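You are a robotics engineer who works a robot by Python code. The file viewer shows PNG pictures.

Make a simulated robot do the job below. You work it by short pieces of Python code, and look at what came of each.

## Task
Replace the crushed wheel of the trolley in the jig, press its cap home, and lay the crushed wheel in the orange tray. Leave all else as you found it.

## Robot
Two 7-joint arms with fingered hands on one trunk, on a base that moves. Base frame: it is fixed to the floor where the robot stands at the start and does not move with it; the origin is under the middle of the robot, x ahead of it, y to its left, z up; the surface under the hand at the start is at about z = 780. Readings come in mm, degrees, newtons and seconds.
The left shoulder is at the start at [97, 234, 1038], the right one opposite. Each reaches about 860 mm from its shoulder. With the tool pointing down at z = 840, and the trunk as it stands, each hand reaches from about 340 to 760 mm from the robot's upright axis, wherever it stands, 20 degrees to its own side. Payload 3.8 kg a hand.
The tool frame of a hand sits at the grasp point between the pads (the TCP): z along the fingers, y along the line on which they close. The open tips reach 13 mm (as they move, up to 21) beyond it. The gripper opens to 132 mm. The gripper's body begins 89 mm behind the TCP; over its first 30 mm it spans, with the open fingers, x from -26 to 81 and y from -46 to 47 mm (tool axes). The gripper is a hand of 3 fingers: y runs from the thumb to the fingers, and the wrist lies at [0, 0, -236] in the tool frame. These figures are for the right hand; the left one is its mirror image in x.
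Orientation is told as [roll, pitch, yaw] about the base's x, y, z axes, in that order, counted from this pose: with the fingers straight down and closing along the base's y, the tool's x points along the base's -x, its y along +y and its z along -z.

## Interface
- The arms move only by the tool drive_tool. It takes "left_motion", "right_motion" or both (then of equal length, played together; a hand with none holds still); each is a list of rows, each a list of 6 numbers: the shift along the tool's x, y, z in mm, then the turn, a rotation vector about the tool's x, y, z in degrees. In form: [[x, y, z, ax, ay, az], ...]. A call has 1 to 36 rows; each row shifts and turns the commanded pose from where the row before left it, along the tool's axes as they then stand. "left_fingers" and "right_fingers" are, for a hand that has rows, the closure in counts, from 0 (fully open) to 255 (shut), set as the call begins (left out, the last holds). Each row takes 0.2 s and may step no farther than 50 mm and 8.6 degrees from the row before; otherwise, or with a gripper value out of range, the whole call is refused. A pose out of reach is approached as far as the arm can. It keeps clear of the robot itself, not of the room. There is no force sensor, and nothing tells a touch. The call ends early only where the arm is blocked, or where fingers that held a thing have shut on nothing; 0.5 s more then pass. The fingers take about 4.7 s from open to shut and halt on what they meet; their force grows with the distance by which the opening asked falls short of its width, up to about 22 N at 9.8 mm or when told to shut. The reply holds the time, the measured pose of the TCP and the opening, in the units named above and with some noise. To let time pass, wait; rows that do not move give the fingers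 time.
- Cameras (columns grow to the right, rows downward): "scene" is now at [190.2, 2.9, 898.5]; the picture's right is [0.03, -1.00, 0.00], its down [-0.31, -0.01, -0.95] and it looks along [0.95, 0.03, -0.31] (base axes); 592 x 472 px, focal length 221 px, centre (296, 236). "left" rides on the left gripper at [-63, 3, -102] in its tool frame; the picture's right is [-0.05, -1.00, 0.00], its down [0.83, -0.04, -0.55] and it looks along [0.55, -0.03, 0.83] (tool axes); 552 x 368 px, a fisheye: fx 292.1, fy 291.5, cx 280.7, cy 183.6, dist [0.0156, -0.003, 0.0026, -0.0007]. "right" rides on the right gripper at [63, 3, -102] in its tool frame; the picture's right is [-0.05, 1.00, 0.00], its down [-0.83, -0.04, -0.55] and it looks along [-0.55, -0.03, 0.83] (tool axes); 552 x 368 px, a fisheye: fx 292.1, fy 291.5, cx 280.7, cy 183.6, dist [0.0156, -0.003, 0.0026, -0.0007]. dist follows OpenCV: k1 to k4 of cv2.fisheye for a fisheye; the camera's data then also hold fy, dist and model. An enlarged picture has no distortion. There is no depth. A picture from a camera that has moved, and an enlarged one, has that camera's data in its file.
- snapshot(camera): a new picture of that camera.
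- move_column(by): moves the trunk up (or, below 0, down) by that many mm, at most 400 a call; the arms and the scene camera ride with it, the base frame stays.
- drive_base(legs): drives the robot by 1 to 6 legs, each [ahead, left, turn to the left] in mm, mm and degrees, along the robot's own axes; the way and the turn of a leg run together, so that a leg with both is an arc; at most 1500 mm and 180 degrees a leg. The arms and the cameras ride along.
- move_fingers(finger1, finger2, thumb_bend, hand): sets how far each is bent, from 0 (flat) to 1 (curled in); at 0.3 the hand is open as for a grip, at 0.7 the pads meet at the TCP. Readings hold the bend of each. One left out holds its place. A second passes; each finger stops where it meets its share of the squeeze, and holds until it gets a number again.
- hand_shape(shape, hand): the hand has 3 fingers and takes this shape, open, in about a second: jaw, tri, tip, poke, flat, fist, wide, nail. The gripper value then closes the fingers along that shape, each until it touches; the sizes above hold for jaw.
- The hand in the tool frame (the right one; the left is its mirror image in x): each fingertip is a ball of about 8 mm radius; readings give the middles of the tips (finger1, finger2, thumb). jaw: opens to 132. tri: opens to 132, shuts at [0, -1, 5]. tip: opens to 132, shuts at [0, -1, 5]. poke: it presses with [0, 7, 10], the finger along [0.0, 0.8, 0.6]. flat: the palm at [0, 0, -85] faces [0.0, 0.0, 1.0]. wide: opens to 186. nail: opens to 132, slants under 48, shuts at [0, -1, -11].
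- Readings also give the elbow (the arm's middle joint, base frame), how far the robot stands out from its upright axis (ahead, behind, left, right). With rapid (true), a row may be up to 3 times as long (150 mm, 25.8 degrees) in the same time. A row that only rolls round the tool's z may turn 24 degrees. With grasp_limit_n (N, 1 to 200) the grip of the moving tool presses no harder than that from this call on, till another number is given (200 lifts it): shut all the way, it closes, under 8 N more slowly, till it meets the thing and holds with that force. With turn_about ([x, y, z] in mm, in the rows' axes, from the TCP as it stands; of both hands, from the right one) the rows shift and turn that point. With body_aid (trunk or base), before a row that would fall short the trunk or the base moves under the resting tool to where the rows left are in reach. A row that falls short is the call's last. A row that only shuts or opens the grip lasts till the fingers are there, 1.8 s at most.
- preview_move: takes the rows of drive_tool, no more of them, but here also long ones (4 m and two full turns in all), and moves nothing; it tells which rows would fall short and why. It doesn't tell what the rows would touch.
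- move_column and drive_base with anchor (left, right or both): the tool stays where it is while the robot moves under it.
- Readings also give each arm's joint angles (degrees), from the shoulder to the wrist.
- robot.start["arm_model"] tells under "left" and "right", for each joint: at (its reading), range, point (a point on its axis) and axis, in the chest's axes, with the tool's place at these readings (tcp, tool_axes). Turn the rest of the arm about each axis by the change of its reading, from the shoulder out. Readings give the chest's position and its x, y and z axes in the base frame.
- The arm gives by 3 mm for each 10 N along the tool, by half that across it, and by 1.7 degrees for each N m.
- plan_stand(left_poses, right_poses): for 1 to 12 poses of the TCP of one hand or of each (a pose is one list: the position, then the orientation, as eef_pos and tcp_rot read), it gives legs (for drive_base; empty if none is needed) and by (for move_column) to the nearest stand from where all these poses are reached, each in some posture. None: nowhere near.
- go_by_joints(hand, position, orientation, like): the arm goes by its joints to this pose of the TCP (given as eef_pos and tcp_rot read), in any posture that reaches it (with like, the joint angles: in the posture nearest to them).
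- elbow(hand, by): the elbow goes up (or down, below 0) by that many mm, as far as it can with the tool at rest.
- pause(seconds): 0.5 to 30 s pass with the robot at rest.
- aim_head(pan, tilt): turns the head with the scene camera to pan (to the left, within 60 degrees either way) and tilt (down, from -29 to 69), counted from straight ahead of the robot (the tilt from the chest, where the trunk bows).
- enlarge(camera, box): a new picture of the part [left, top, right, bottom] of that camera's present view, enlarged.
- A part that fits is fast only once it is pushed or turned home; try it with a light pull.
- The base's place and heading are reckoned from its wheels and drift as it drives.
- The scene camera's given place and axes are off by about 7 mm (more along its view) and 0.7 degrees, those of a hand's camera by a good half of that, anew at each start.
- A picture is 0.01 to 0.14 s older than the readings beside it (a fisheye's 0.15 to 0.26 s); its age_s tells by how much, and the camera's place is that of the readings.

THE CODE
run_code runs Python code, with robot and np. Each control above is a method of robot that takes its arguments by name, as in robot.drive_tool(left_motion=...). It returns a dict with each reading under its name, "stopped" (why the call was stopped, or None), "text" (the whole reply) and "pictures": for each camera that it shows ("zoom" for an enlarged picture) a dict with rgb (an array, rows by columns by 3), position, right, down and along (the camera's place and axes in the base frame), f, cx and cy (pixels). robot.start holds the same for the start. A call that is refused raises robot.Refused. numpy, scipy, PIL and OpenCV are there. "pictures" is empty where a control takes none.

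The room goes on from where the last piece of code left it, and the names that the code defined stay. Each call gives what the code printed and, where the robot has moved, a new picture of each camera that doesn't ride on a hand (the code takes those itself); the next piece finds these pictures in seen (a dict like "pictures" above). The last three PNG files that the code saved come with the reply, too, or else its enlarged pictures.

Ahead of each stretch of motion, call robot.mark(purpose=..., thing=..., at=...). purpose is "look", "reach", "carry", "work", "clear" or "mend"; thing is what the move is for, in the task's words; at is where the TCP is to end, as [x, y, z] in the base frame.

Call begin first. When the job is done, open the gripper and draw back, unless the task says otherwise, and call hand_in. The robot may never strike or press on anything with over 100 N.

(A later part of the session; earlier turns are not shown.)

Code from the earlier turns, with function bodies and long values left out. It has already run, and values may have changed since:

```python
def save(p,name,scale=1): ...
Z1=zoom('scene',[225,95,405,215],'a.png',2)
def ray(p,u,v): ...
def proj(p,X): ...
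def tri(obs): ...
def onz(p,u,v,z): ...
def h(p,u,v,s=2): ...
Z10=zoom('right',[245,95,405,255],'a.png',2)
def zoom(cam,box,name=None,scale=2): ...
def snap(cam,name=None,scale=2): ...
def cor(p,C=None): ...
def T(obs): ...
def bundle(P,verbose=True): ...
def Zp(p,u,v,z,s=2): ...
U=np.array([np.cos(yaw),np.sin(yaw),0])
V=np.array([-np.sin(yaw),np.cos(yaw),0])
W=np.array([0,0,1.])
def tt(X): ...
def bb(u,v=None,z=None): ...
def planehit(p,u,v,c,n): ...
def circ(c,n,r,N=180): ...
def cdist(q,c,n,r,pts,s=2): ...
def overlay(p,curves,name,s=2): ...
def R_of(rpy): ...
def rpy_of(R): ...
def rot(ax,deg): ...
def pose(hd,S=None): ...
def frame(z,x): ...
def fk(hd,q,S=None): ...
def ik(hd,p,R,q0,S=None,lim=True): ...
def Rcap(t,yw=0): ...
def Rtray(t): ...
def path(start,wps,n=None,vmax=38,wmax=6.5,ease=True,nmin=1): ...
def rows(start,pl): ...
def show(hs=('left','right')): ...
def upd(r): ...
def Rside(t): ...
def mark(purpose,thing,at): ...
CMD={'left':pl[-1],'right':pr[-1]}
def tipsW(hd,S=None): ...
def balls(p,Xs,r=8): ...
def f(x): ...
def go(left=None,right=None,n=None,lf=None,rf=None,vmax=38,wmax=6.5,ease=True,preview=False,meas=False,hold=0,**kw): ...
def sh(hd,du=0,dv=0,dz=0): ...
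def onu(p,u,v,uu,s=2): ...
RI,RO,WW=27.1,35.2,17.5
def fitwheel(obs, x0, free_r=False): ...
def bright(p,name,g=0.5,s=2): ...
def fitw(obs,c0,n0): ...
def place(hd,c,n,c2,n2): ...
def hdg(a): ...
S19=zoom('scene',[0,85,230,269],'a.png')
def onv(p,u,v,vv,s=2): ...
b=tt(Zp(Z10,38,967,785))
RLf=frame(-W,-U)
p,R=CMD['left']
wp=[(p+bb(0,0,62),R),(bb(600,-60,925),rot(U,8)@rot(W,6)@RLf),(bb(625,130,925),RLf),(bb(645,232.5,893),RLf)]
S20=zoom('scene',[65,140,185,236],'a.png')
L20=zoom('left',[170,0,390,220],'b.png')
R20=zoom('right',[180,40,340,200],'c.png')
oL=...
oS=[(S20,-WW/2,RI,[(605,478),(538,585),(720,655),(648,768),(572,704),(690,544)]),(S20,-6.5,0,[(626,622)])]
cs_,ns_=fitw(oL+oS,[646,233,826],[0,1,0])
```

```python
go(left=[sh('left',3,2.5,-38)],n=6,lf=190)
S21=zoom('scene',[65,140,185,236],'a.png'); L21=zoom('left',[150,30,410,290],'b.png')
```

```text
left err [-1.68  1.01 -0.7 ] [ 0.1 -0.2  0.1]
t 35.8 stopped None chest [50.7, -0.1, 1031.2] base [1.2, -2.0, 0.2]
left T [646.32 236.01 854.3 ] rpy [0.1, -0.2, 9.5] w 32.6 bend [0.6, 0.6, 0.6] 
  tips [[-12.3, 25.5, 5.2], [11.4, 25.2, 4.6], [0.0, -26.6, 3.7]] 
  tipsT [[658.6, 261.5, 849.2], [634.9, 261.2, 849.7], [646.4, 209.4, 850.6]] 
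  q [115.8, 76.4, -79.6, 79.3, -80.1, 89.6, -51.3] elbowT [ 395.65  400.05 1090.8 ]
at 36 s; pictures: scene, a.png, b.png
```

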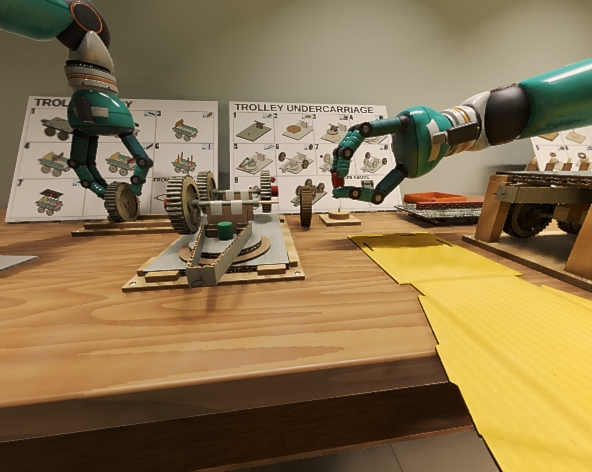

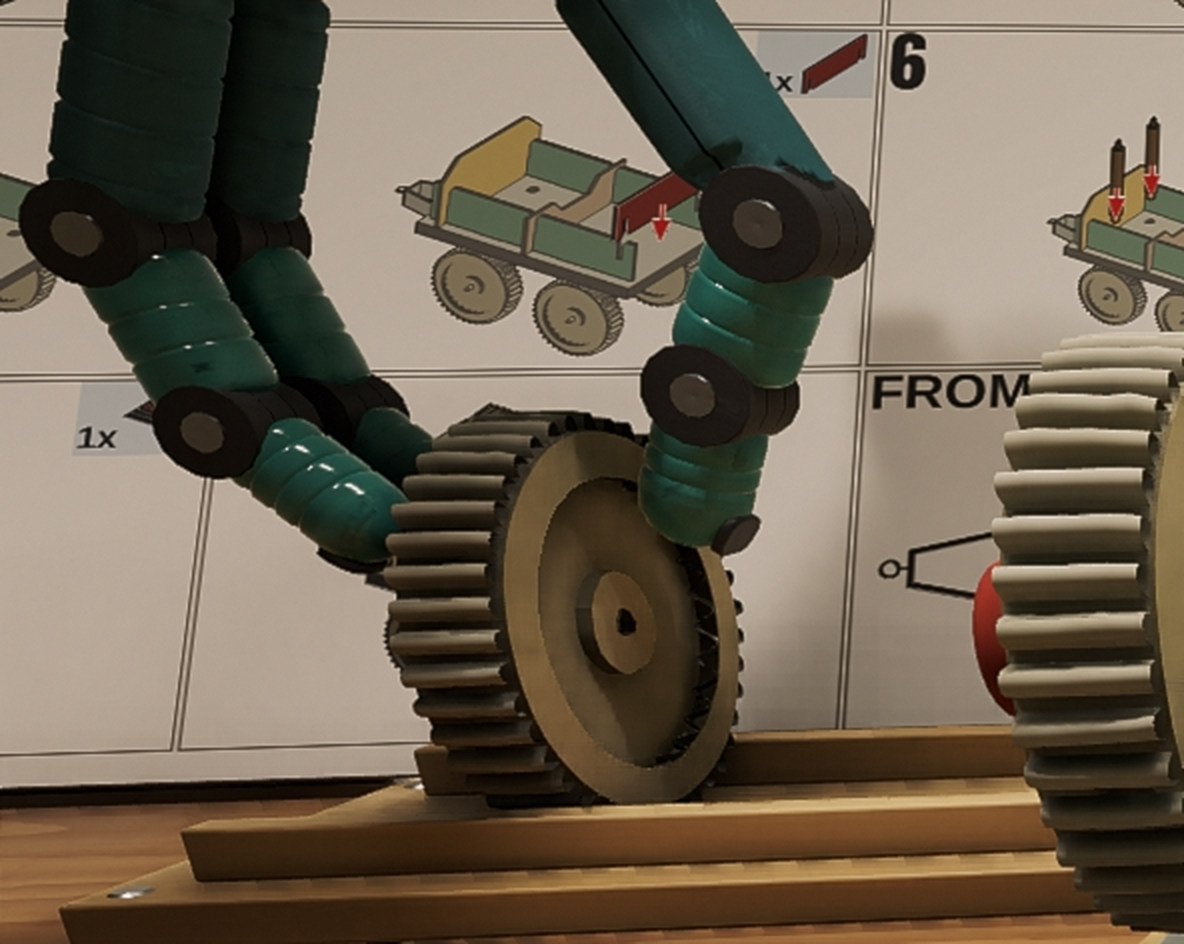

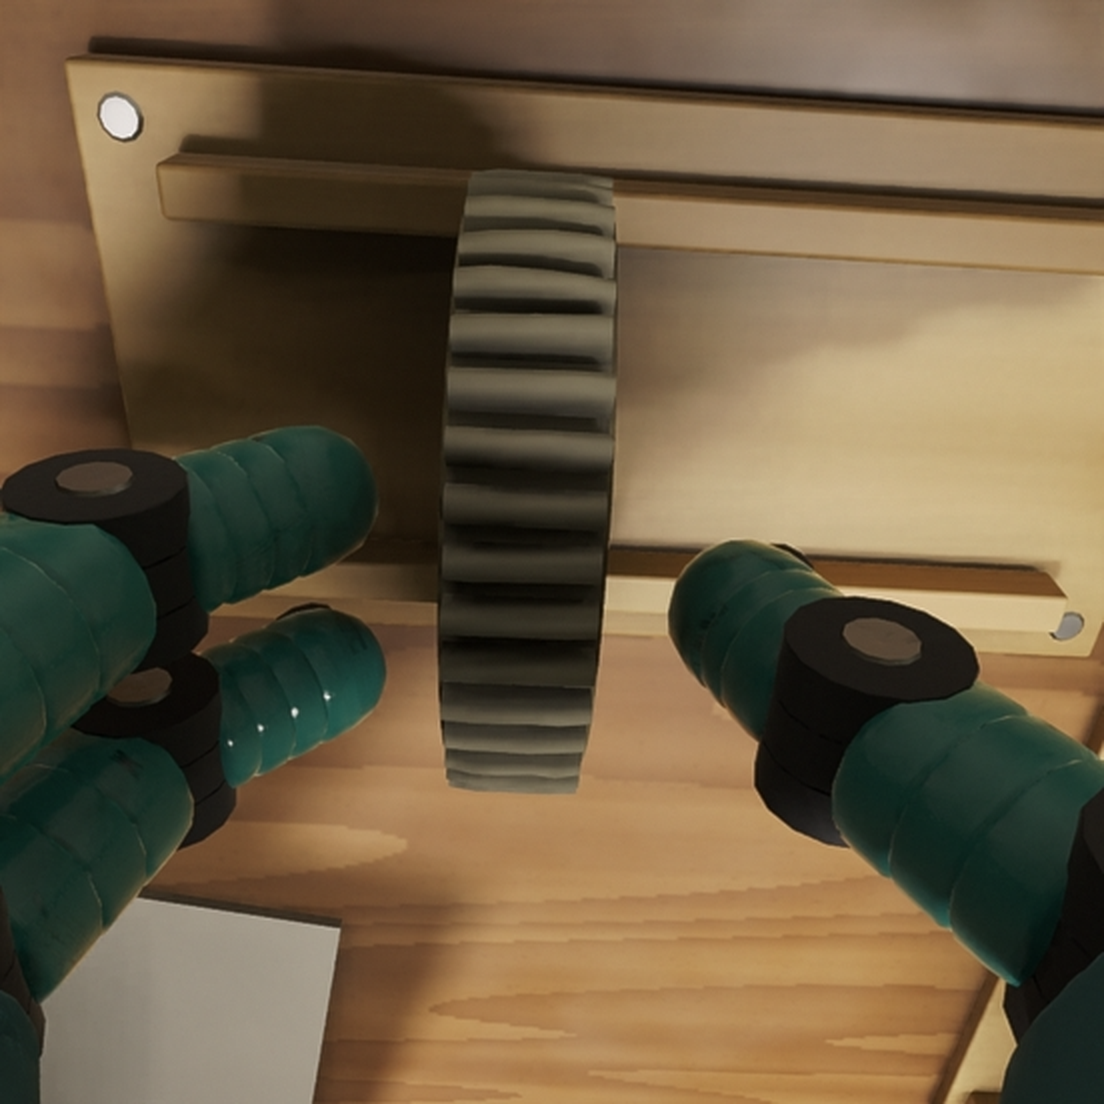

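```python
go(left=[sh('left')],n=1,hold=1,lf=236,grasp_limit_n=16)
S22=zoom('scene',[65,140,185,236],'a.png'); L22=zoom('left',[150,30,410,290],'b.png')
```

```text
left err [-1.71  0.81 -0.7 ] [ 0.1 -0.2  0.1]
t 37.3 stopped None chest [50.7, -0.1, 1031.2] base [1.2, -2.0, 0.2]
left T [646.29 235.81 854.3 ] rpy [0.1, -0.2, 9.5] w 17.8 bend [0.66, 0.66, 0.65] 
  tips [[-11.8, 14.7, 4.9], [12.3, 14.6, 5.4], [0.1, -15.4, 3.6]] 
  tipsT [[658.1, 250.5, 849.5], [634.0, 250.4, 848.9], [646.2, 220.4, 850.7]] 
  q [115.8, 76.4, -79.6, 79.4, -80.1, 89.6, -51.3] elbowT [ 395.65  400.05 1090.8 ]
at 37 s; pictures: scene, a.png, b.png
```

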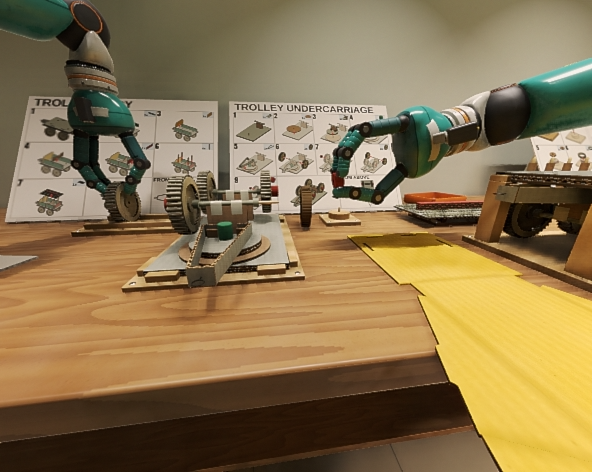

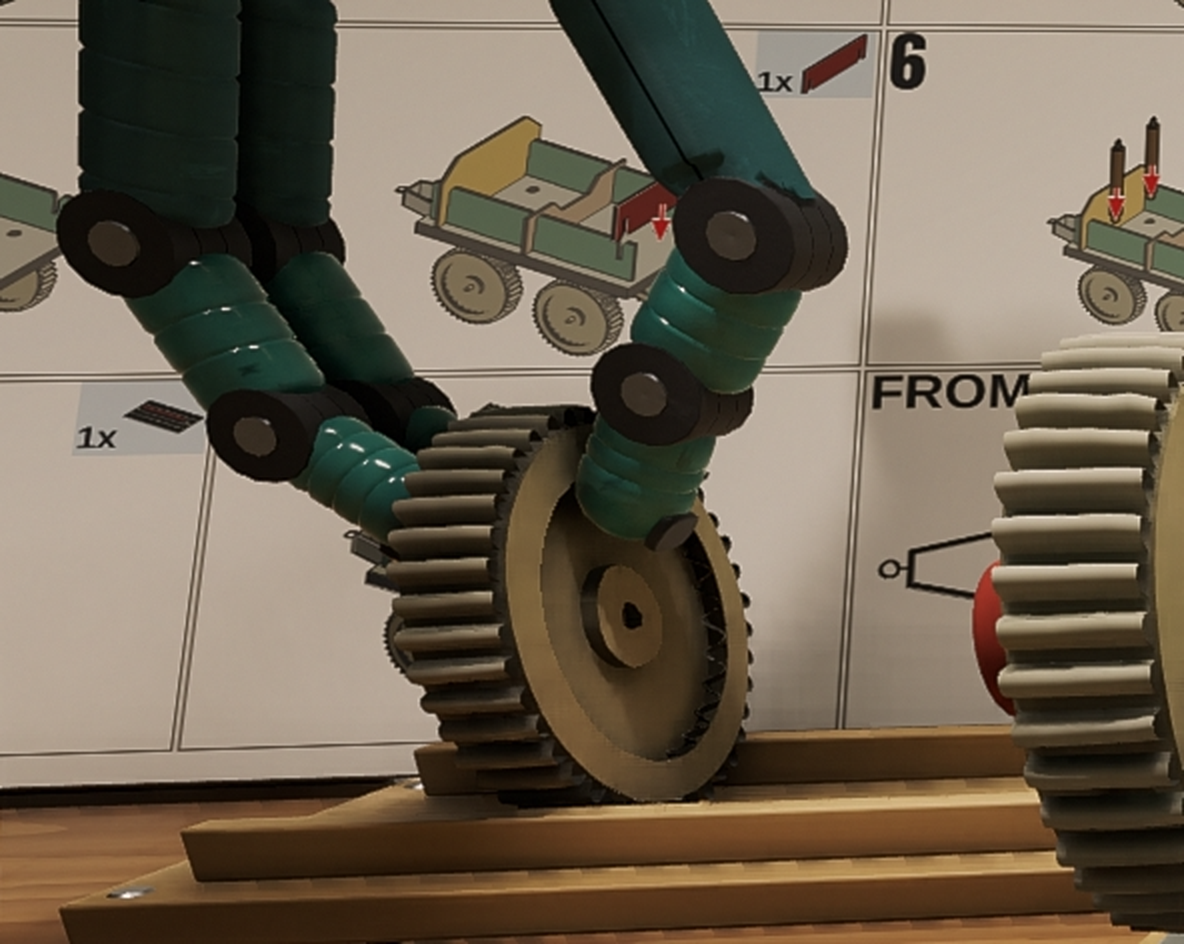

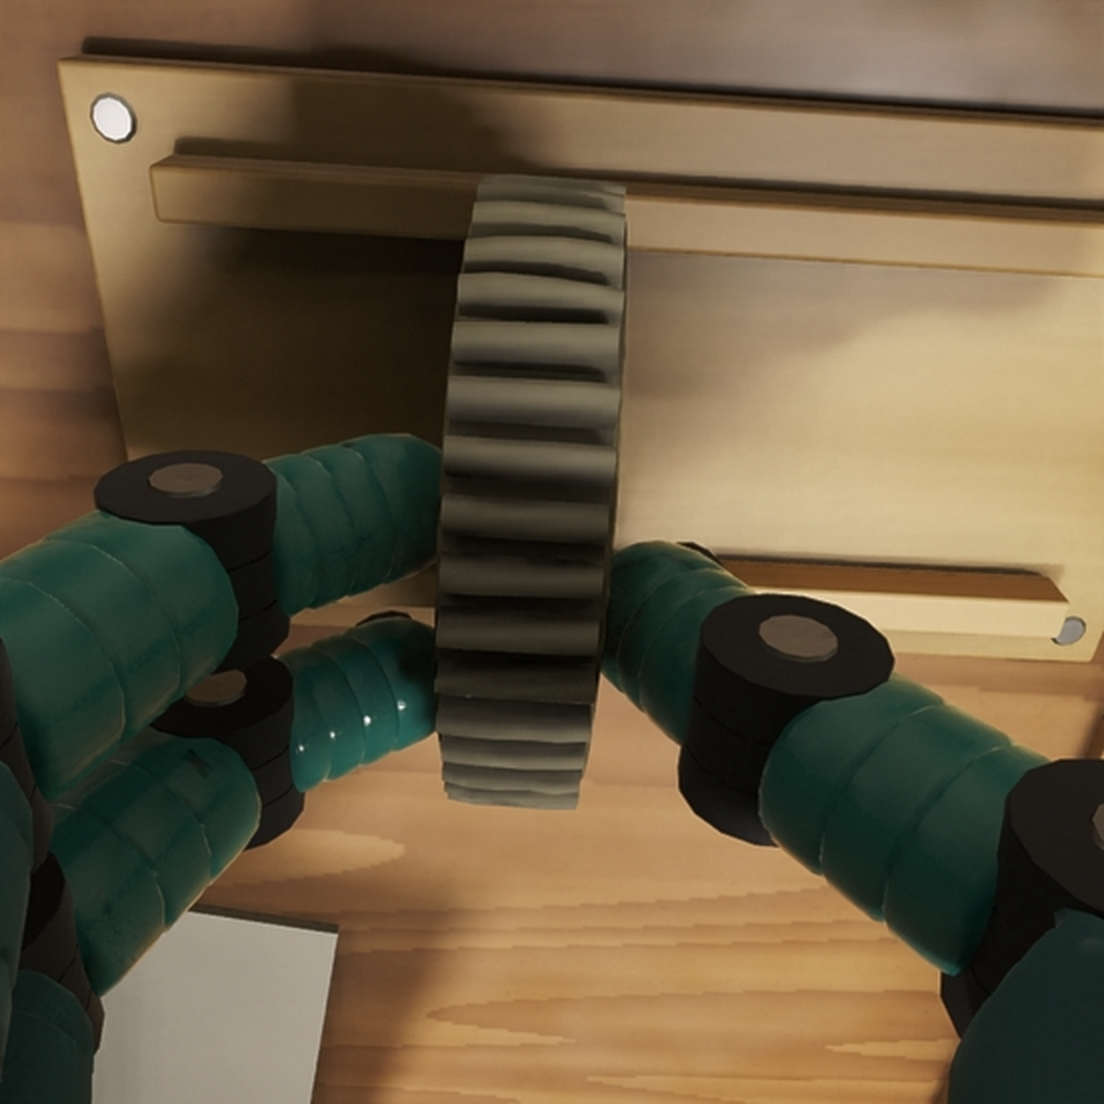

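```python
Rin=rot(W,0.7)@rot(U,3)@RLf
print(tt(Rin[:,2]))
wp=[(bb(643,228,900),RLf),(bb(590,135,966),RLf),(bb(535,45,964),Rin),(bb(506,-52,932),Rin),(bb(505,-61,874),Rin)]
mark('carry','spare wheel',bb(505,-26,874))
go(left=wp,right=[sh('right',0,-27,4)],vmax=28)
S23=zoom('scene',[215,140,345,244],'a.png'); L23=zoom('left',[100,30,400,330],'b.png'); R23=zoom('right',[180,60,340,220],'c.png')
```

```text
[-0.    0.05 -1.  ]
left err [-1.68  2.61 -0.5 ] [ 0.1  0.2 -0. ]
right err [0.07 0.57 0.03] [-0.2 -0.1 -0.1]
t 41.8 stopped None chest [50.1, 0.3, 1032.2] base [1.2, -2.0, 0.2]
left T [503.32 -58.39 873.5 ] rpy [3.1, 0.2, 10.1] w 17.3 bend [0.66, 0.66, 0.65] 
  tips [[-11.8, 14.7, 4.9], [12.3, 14.6, 5.4], [0.1, -15.4, 3.6]] 
  tipsT [[514.9, -43.3, 869.4], [490.8, -43.7, 868.9], [503.4, -73.6, 869.1]] 
  q [127.7, 44.4, -79.8, 92.4, -78.1, 92.2, -4.1] elbowT [ 451.53  220.21 1105.  ]
right T [ 505.57 -148.26  895.3 ] rpy [73.5, -0.1, 9.3] w 15.6 bend [0.77, 0.76, 0.57] 
  tips [[11.8, -3.9, -4.2], [-11.5, -2.9, -2.9], [-0.6, -31.6, 4.7]] 
  tipsT [[493.8, -153.4, 892.7], [517.1, -151.9, 893.4], [506.2, -152.7, 863.7]] 
  q [97.6, 72.9, -73.3, 92.8, -13.6, 54.8, 87.8] elbowT [ 243.97 -513.74 1019.7 ]
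at 42 s; pictures: scene, a.png, b.png, c.png
```

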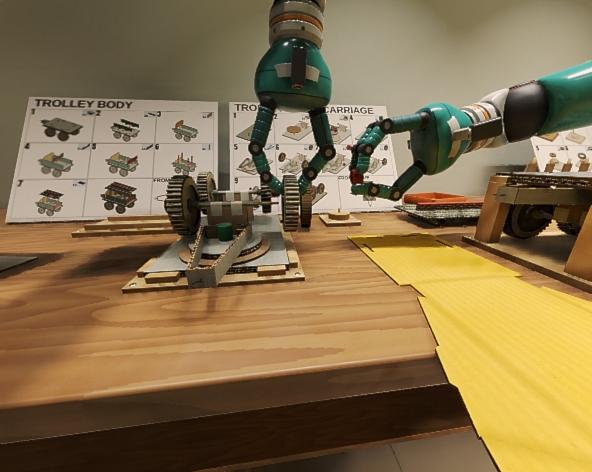

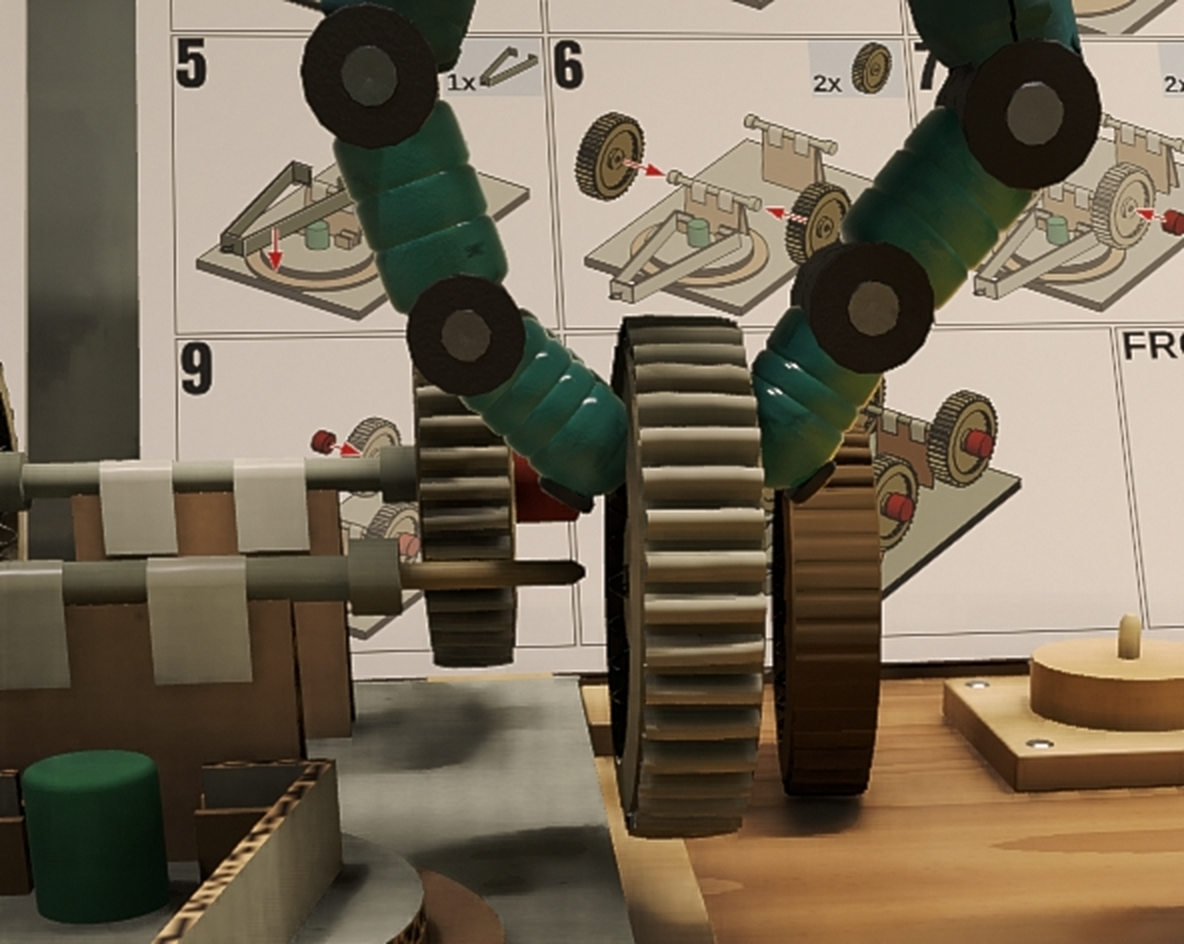

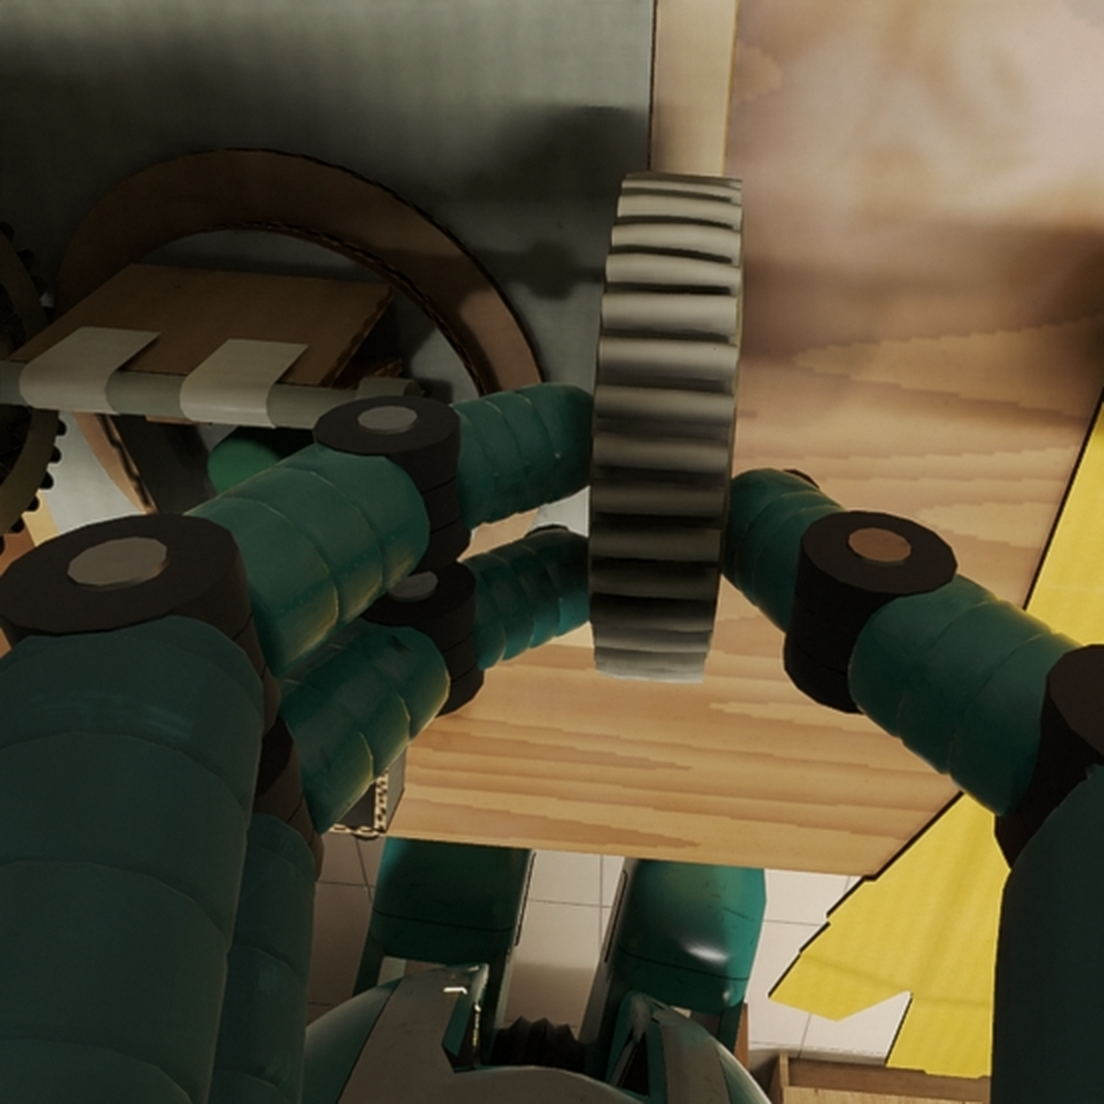

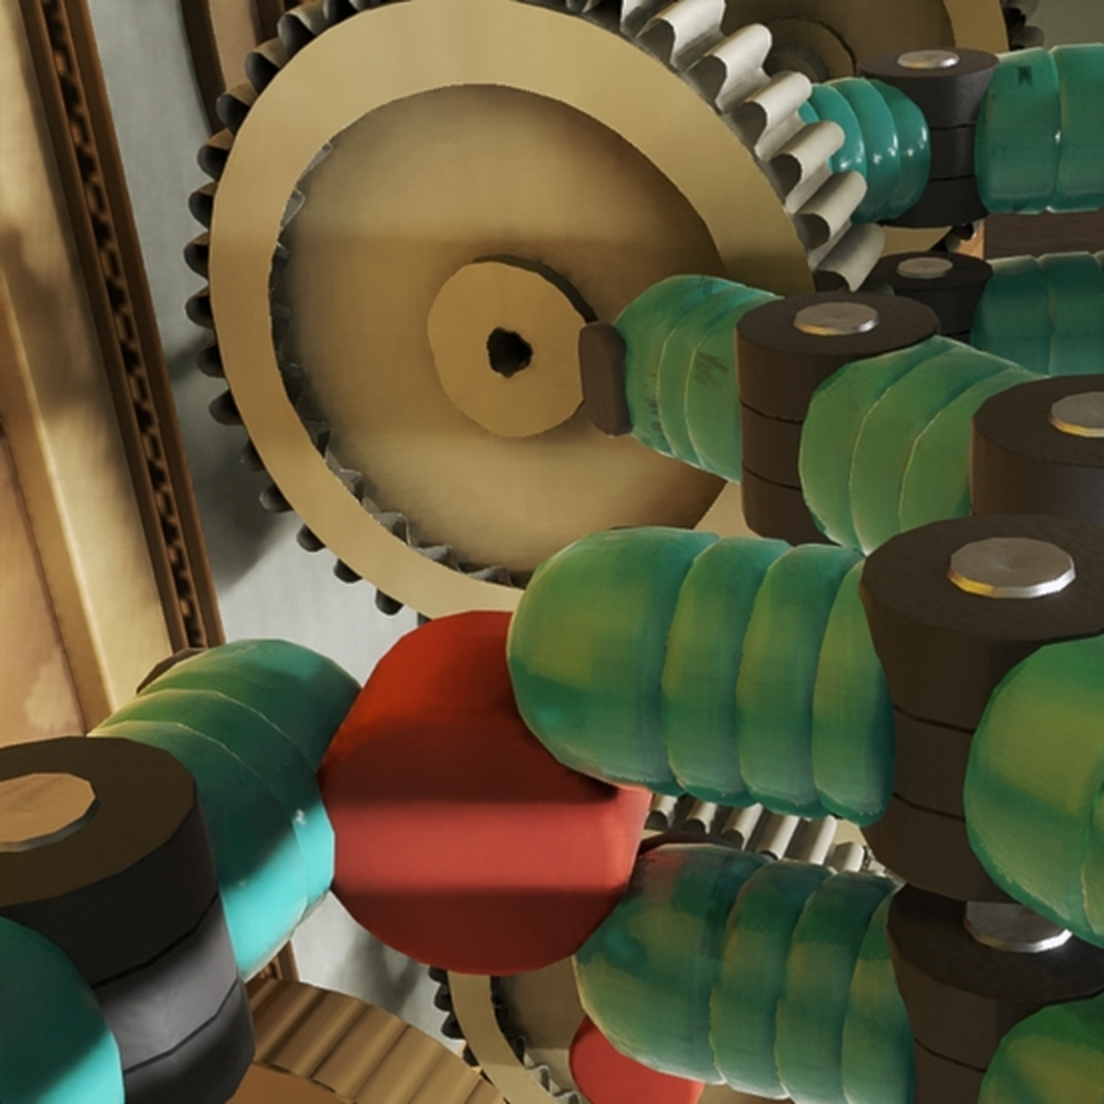

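```python
def plane(p,pts,s=2):
    q=cor(p); D=np.array([ray(q,u/s,v/s)[1] for u,v in pts]); n=np.linalg.svd(D)[2][-1]; return q['position'],n
def bis(p,a,b,s=2):
    q=cor(p); d1=ray(q,a[0]/s,a[1]/s)[1]; d2=ray(q,b[0]/s,b[1]/s)[1]; d=d1+d2; return q['position'],d/np.linalg.norm(d),np.arccos(d1@d2)/2
def axle_at(pls,v):
    A=np.array([n for o,n in pls]+[V]); b=np.array([o@n for o,n in pls]+[v]); return np.linalg.lstsq(A,b,rcond=None)[0]
L24=zoom('left',[90,90,240,240]); bright(L24,'a.png',.55)
S24=zoom('scene',[215,160,315,240]); bright(S24,'b.png',.6)
pl_=[plane(L23,[(10,384),(150,395),(300,407)]),plane(S23,[(30,583),(290,577),(480,574),(580,572)])]
print(tt(axle_at(pl_,-58)),tt(axle_at(pl_,40)))
for (o,n),(p,a,b) in zip(pl_,[(L23,(680,174),(650,681)),(S23,(680,317),(685,835))]):
    o,d,th=bis(p,a,b); X=o+d*38.5/np.sin(th); print(tt(X),'normal',tt(n),'offset',(X-o)@n)
oR=[(R23,-WW/2,RI,[(470,84),(268,290),(650,165),(720,265),(330,475),(490,580),(330,140)]),(R23,-WW/2,RO,[(208,260),(290,52),(700,100),(812,280),(280,480),(410,607)]),(R23,-6.5,0,[(509,352)])]
c,n=fitw(oR,[505,-58,849],[0,1,0])
print('axle tip from right cam',onv(R20,534,508,-45.1),onv(R20,614,429,-17))
```

```text
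[505.74 -58.   848.92] [505.34  40.   848.57]
[505.09 -58.64 848.61] normal [-0.9  -0.    0.43] offset 0.45591699014691367
[504.76 -59.17 847.44] normal [0.18 0.   0.98] offset -1.6296719959296682
centre [504.76 -63.1  850.84] n [-0.041, 0.998, 0.049] res 6.6
axle tip from right cam [506.6  -45.1  847.91] [506.19 -17.   847.33]
at 42 s; pictures: a.png, b.png
```

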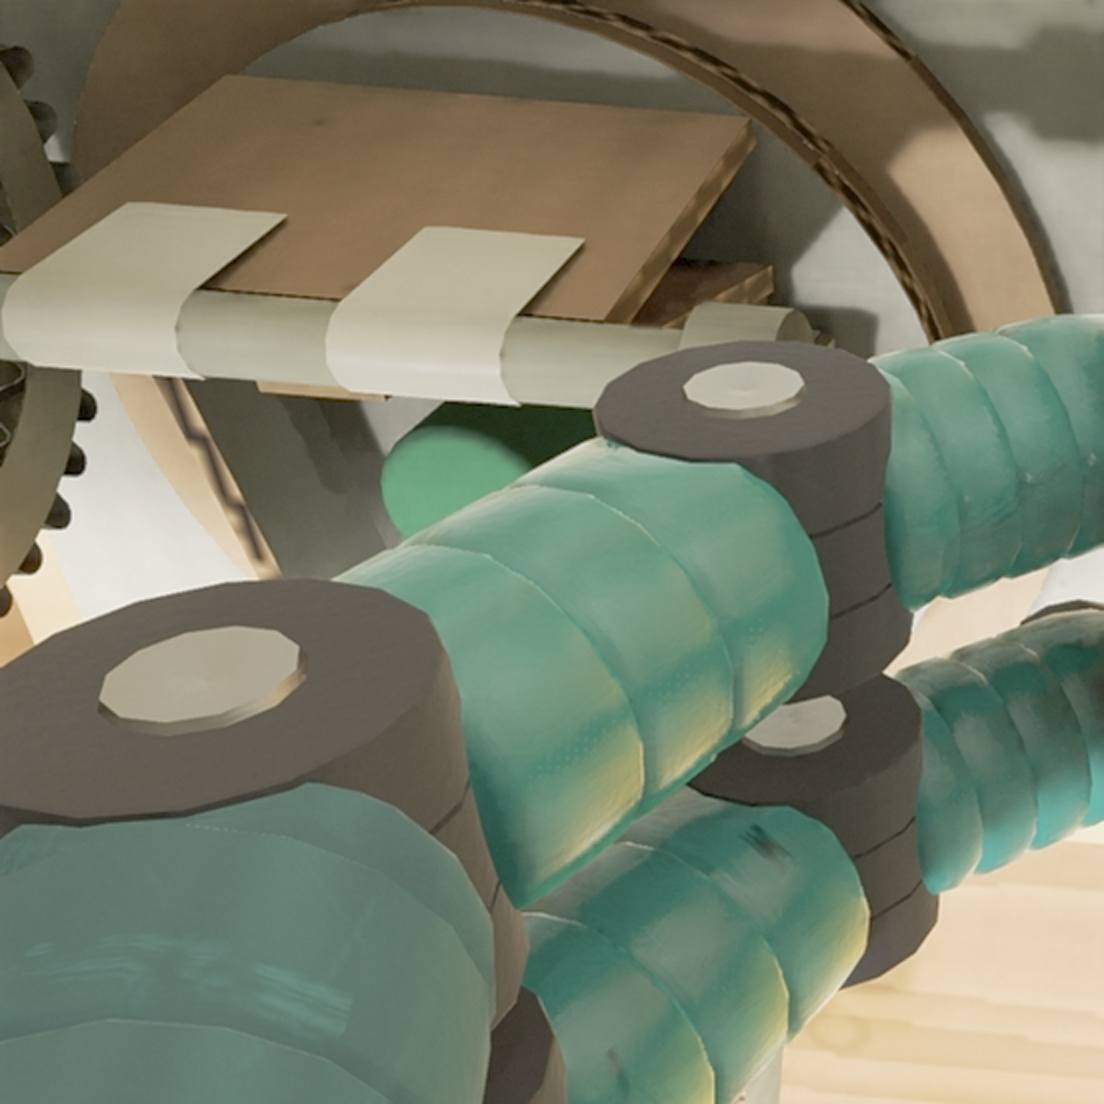

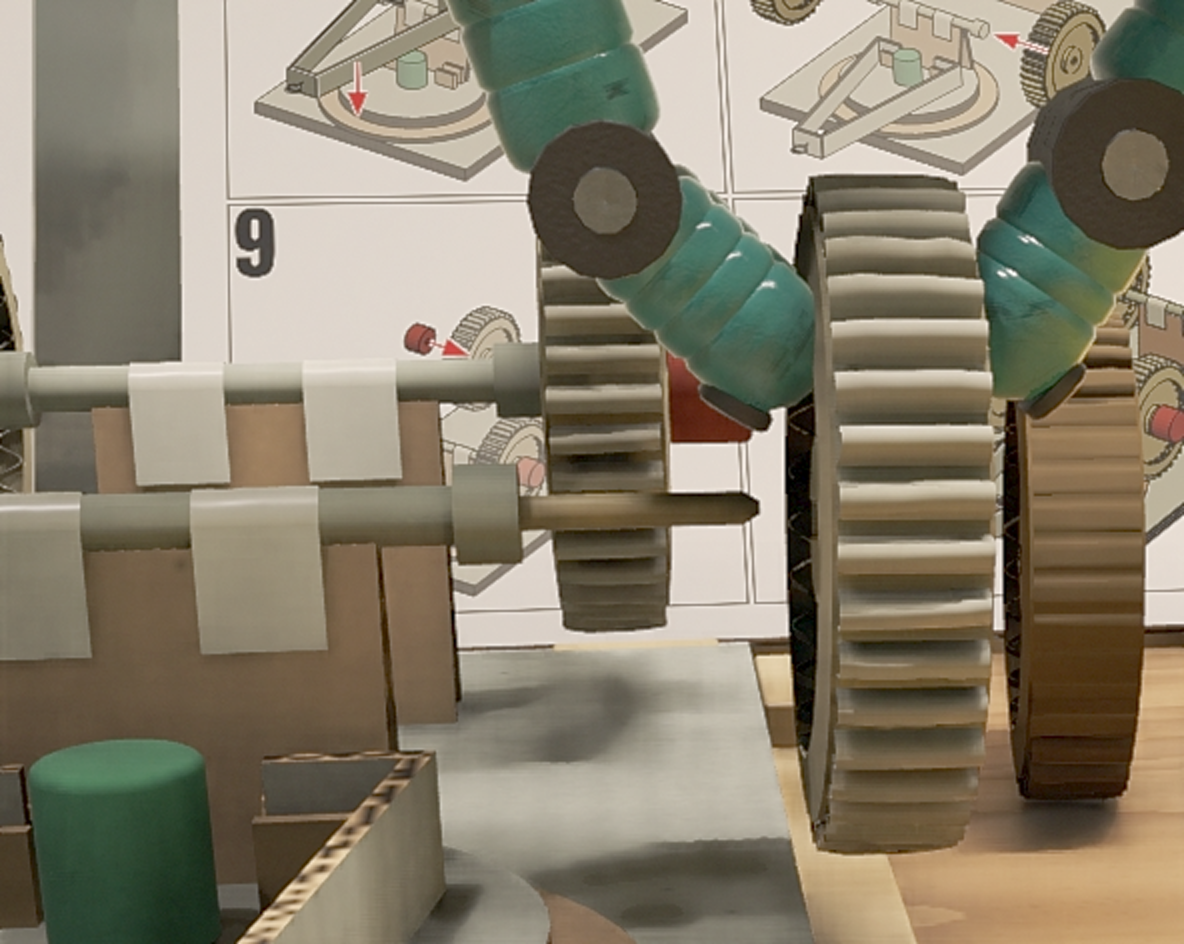

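```python
go(left=[sh('left',1.0,3.5,1.4)],n=2)
S25=zoom('scene',[215,160,315,240]); bright(S25,'a.png',.7); L25=zoom('left',[90,50,330,290]); bright(L25,'b.png',.6); R25=zoom('right',[180,50,340,210],'c.png')
```

```text
left err [-1.99  2.04 -2.3 ] [-0.   0.1 -0. ]
t 42.6 stopped None chest [50.1, 0.3, 1032.2] base [1.2, -2.0, 0.2]
left T [504.01 -55.46 873.1 ] rpy [3.0, 0.1, 10.1] w 17.3 bend [0.66, 0.66, 0.65] 
  tips [[-11.8, 14.7, 4.9], [12.3, 14.6, 5.4], [0.1, -15.4, 3.6]] 
  tipsT [[515.6, -40.4, 869.0], [491.5, -40.8, 868.5], [504.1, -70.7, 868.7]] 
  q [127.7, 44.9, -79.7, 92.8, -78.1, 92.3, -4.2] elbowT [ 450.55  227.77 1108.5 ]
at 43 s; pictures: scene, a.png, b.png, c.png
```

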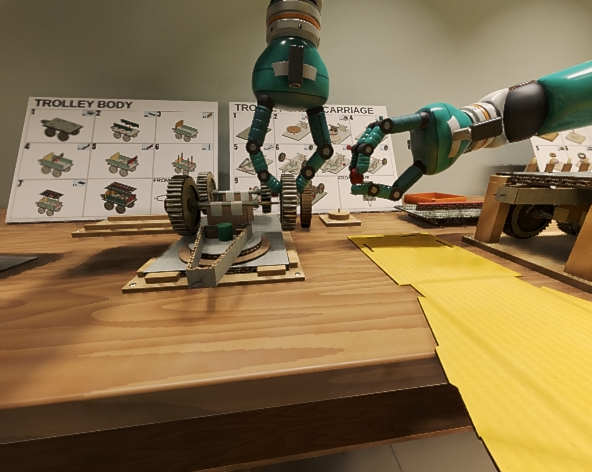

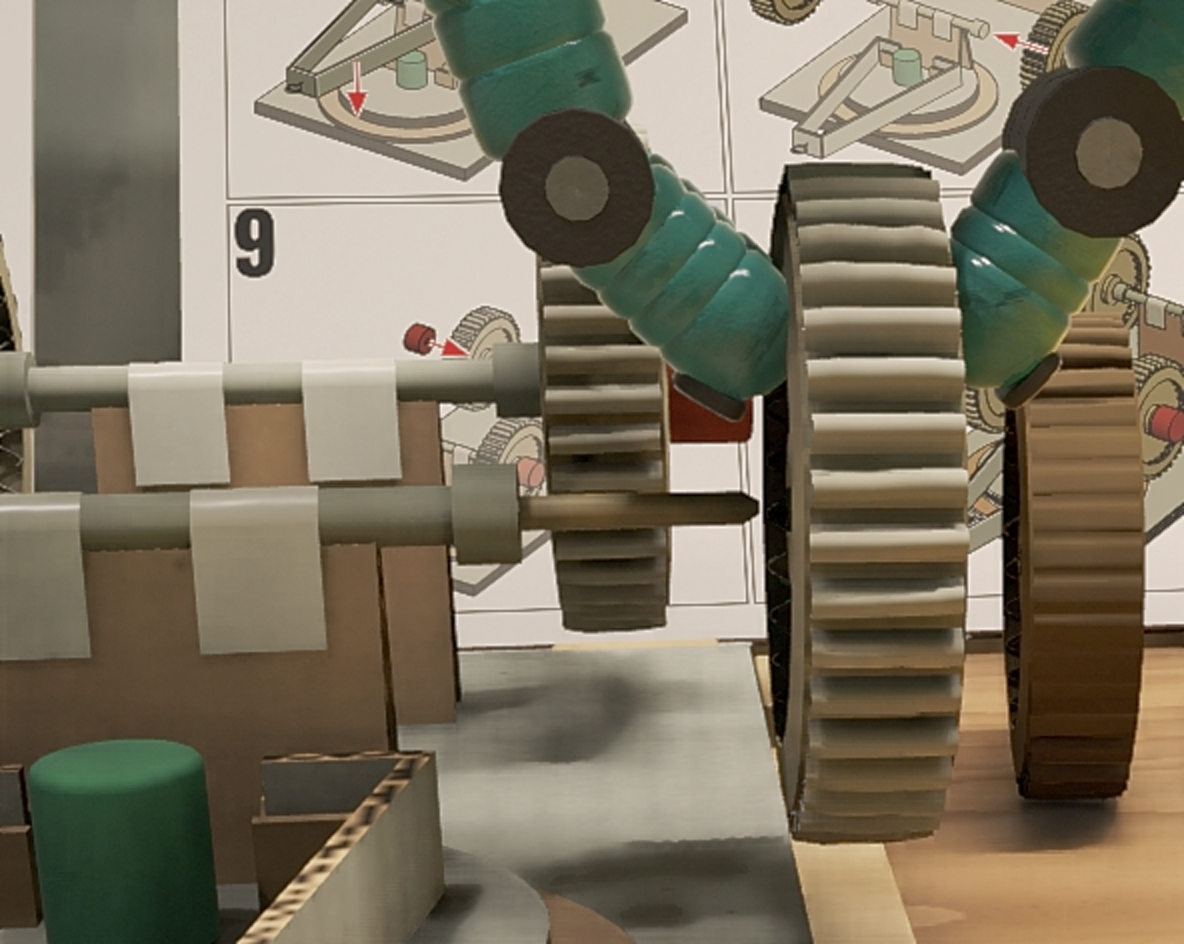

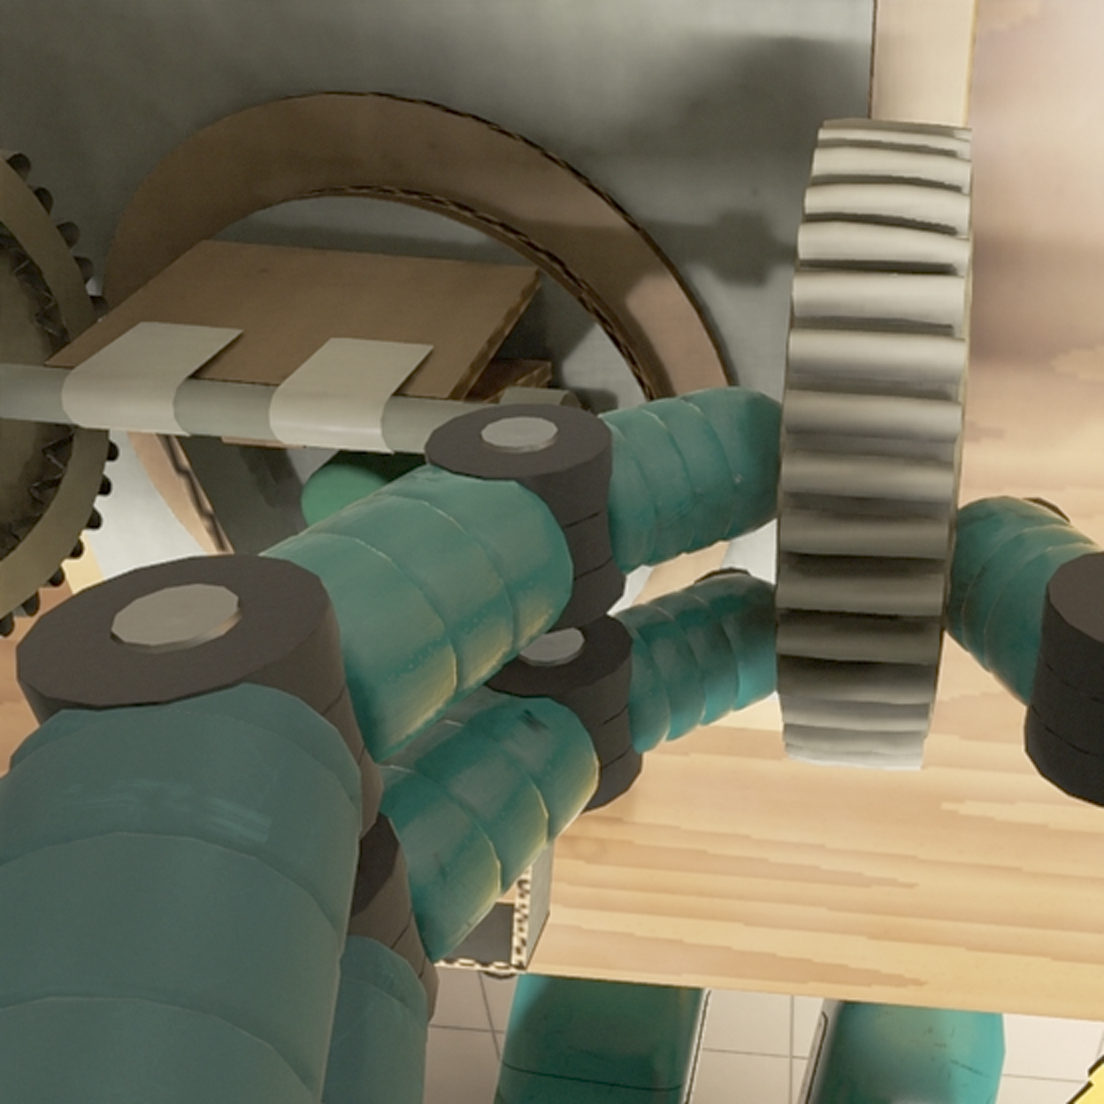

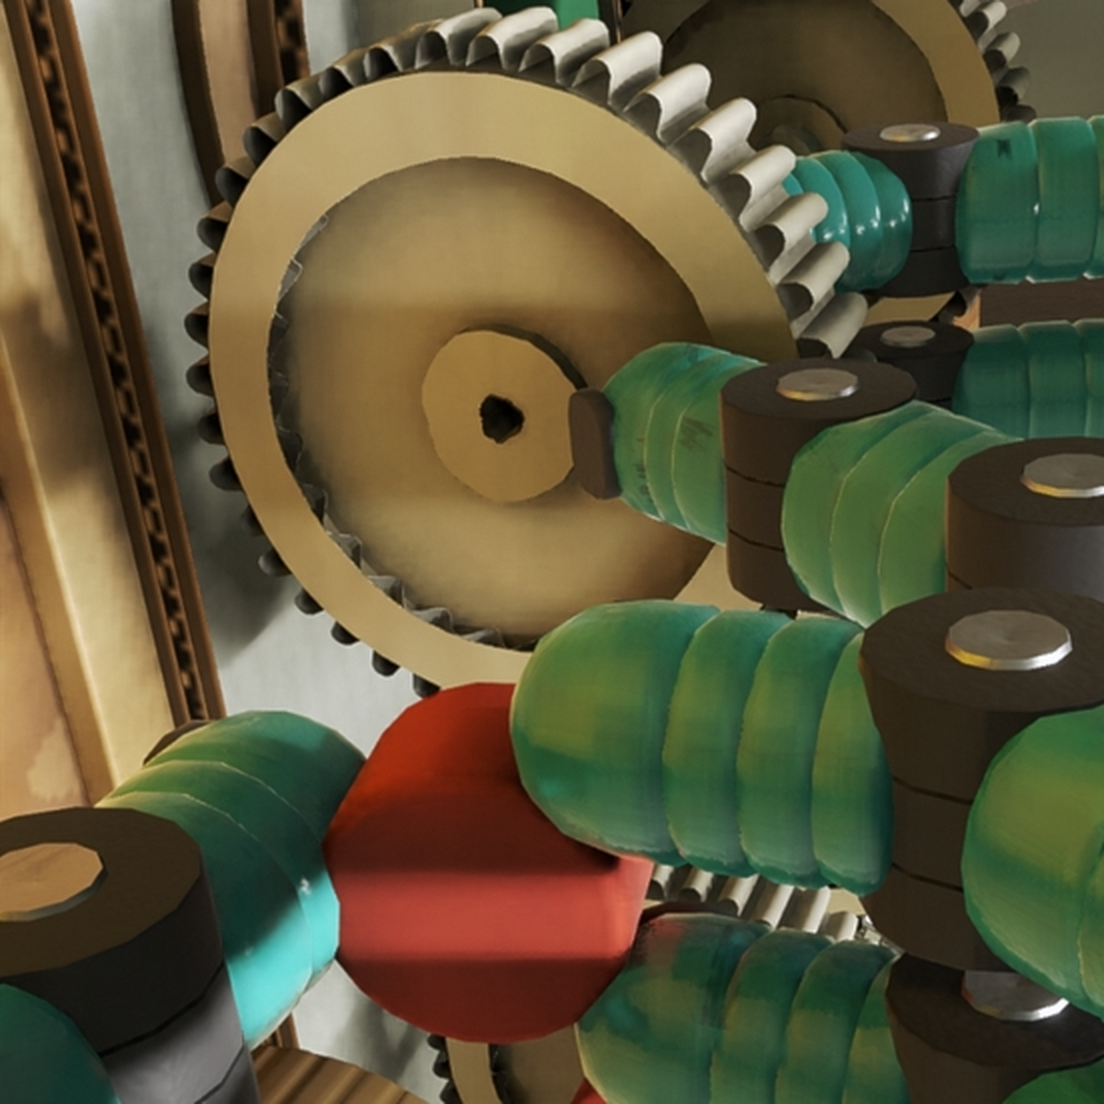

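```python
pl_=[plane(L25,[(20,391),(60,394),(185,405),(265,411),(395,422),(425,425)]),plane(S25,[(90,521),(440,515),(600,510),(750,507)])]
offs=[]
for (o,n),(p,a,b) in zip(pl_,[(L25,(895,121),(855,768)),(S25,(858,164),(866,842))]):
    o,d,th=bis(p,a,b); X=o+d*38.5/np.sin(th); offs.append((X-o)@n)
e=np.linalg.solve(np.array([tt(n)[[0,2]] for o,n in pl_]),offs); print('du,dz',e)
if np.hypot(*e)<1.0:
    mark('work','spare wheel',bb(505,-26,874))
    go(left=[sh('left',-e[0],2,-e[1]),sh('left',-e[0],12,-e[1])],n=6,ease=False)
S26=zoom('scene',[215,160,315,240]); bright(S26,'a.png',.7); L26=zoom('left',[90,50,330,290]); bright(L26,'b.png',.6); R26=zoom('right',[180,50,340,210],'c.png')
```

```text
du,dz [ 0.19 -0.57]
left err [-2.65  1.43 -0.67] [-0.   0.1 -0. ]
t 44.2 stopped None chest [50.2, 0.2, 1032.2] base [1.2, -2.0, 0.2]
left T [503.16 -44.07 875.3 ] rpy [3.0, 0.1, 10.1] w 17.4 bend [0.66, 0.66, 0.65] 
  tips [[-11.8, 14.7, 4.9], [12.3, 14.6, 5.4], [0.1, -15.4, 3.6]] 
  tipsT [[514.8, -29.0, 871.2], [490.7, -29.4, 870.7], [503.2, -59.3, 870.9]] 
  q [127.4, 46.9, -79.4, 94.5, -78.0, 92.4, -4.4] elbowT [ 449.26  237.72 1109.5 ]
at 44 s; pictures: scene, a.png, b.png, c.png
```

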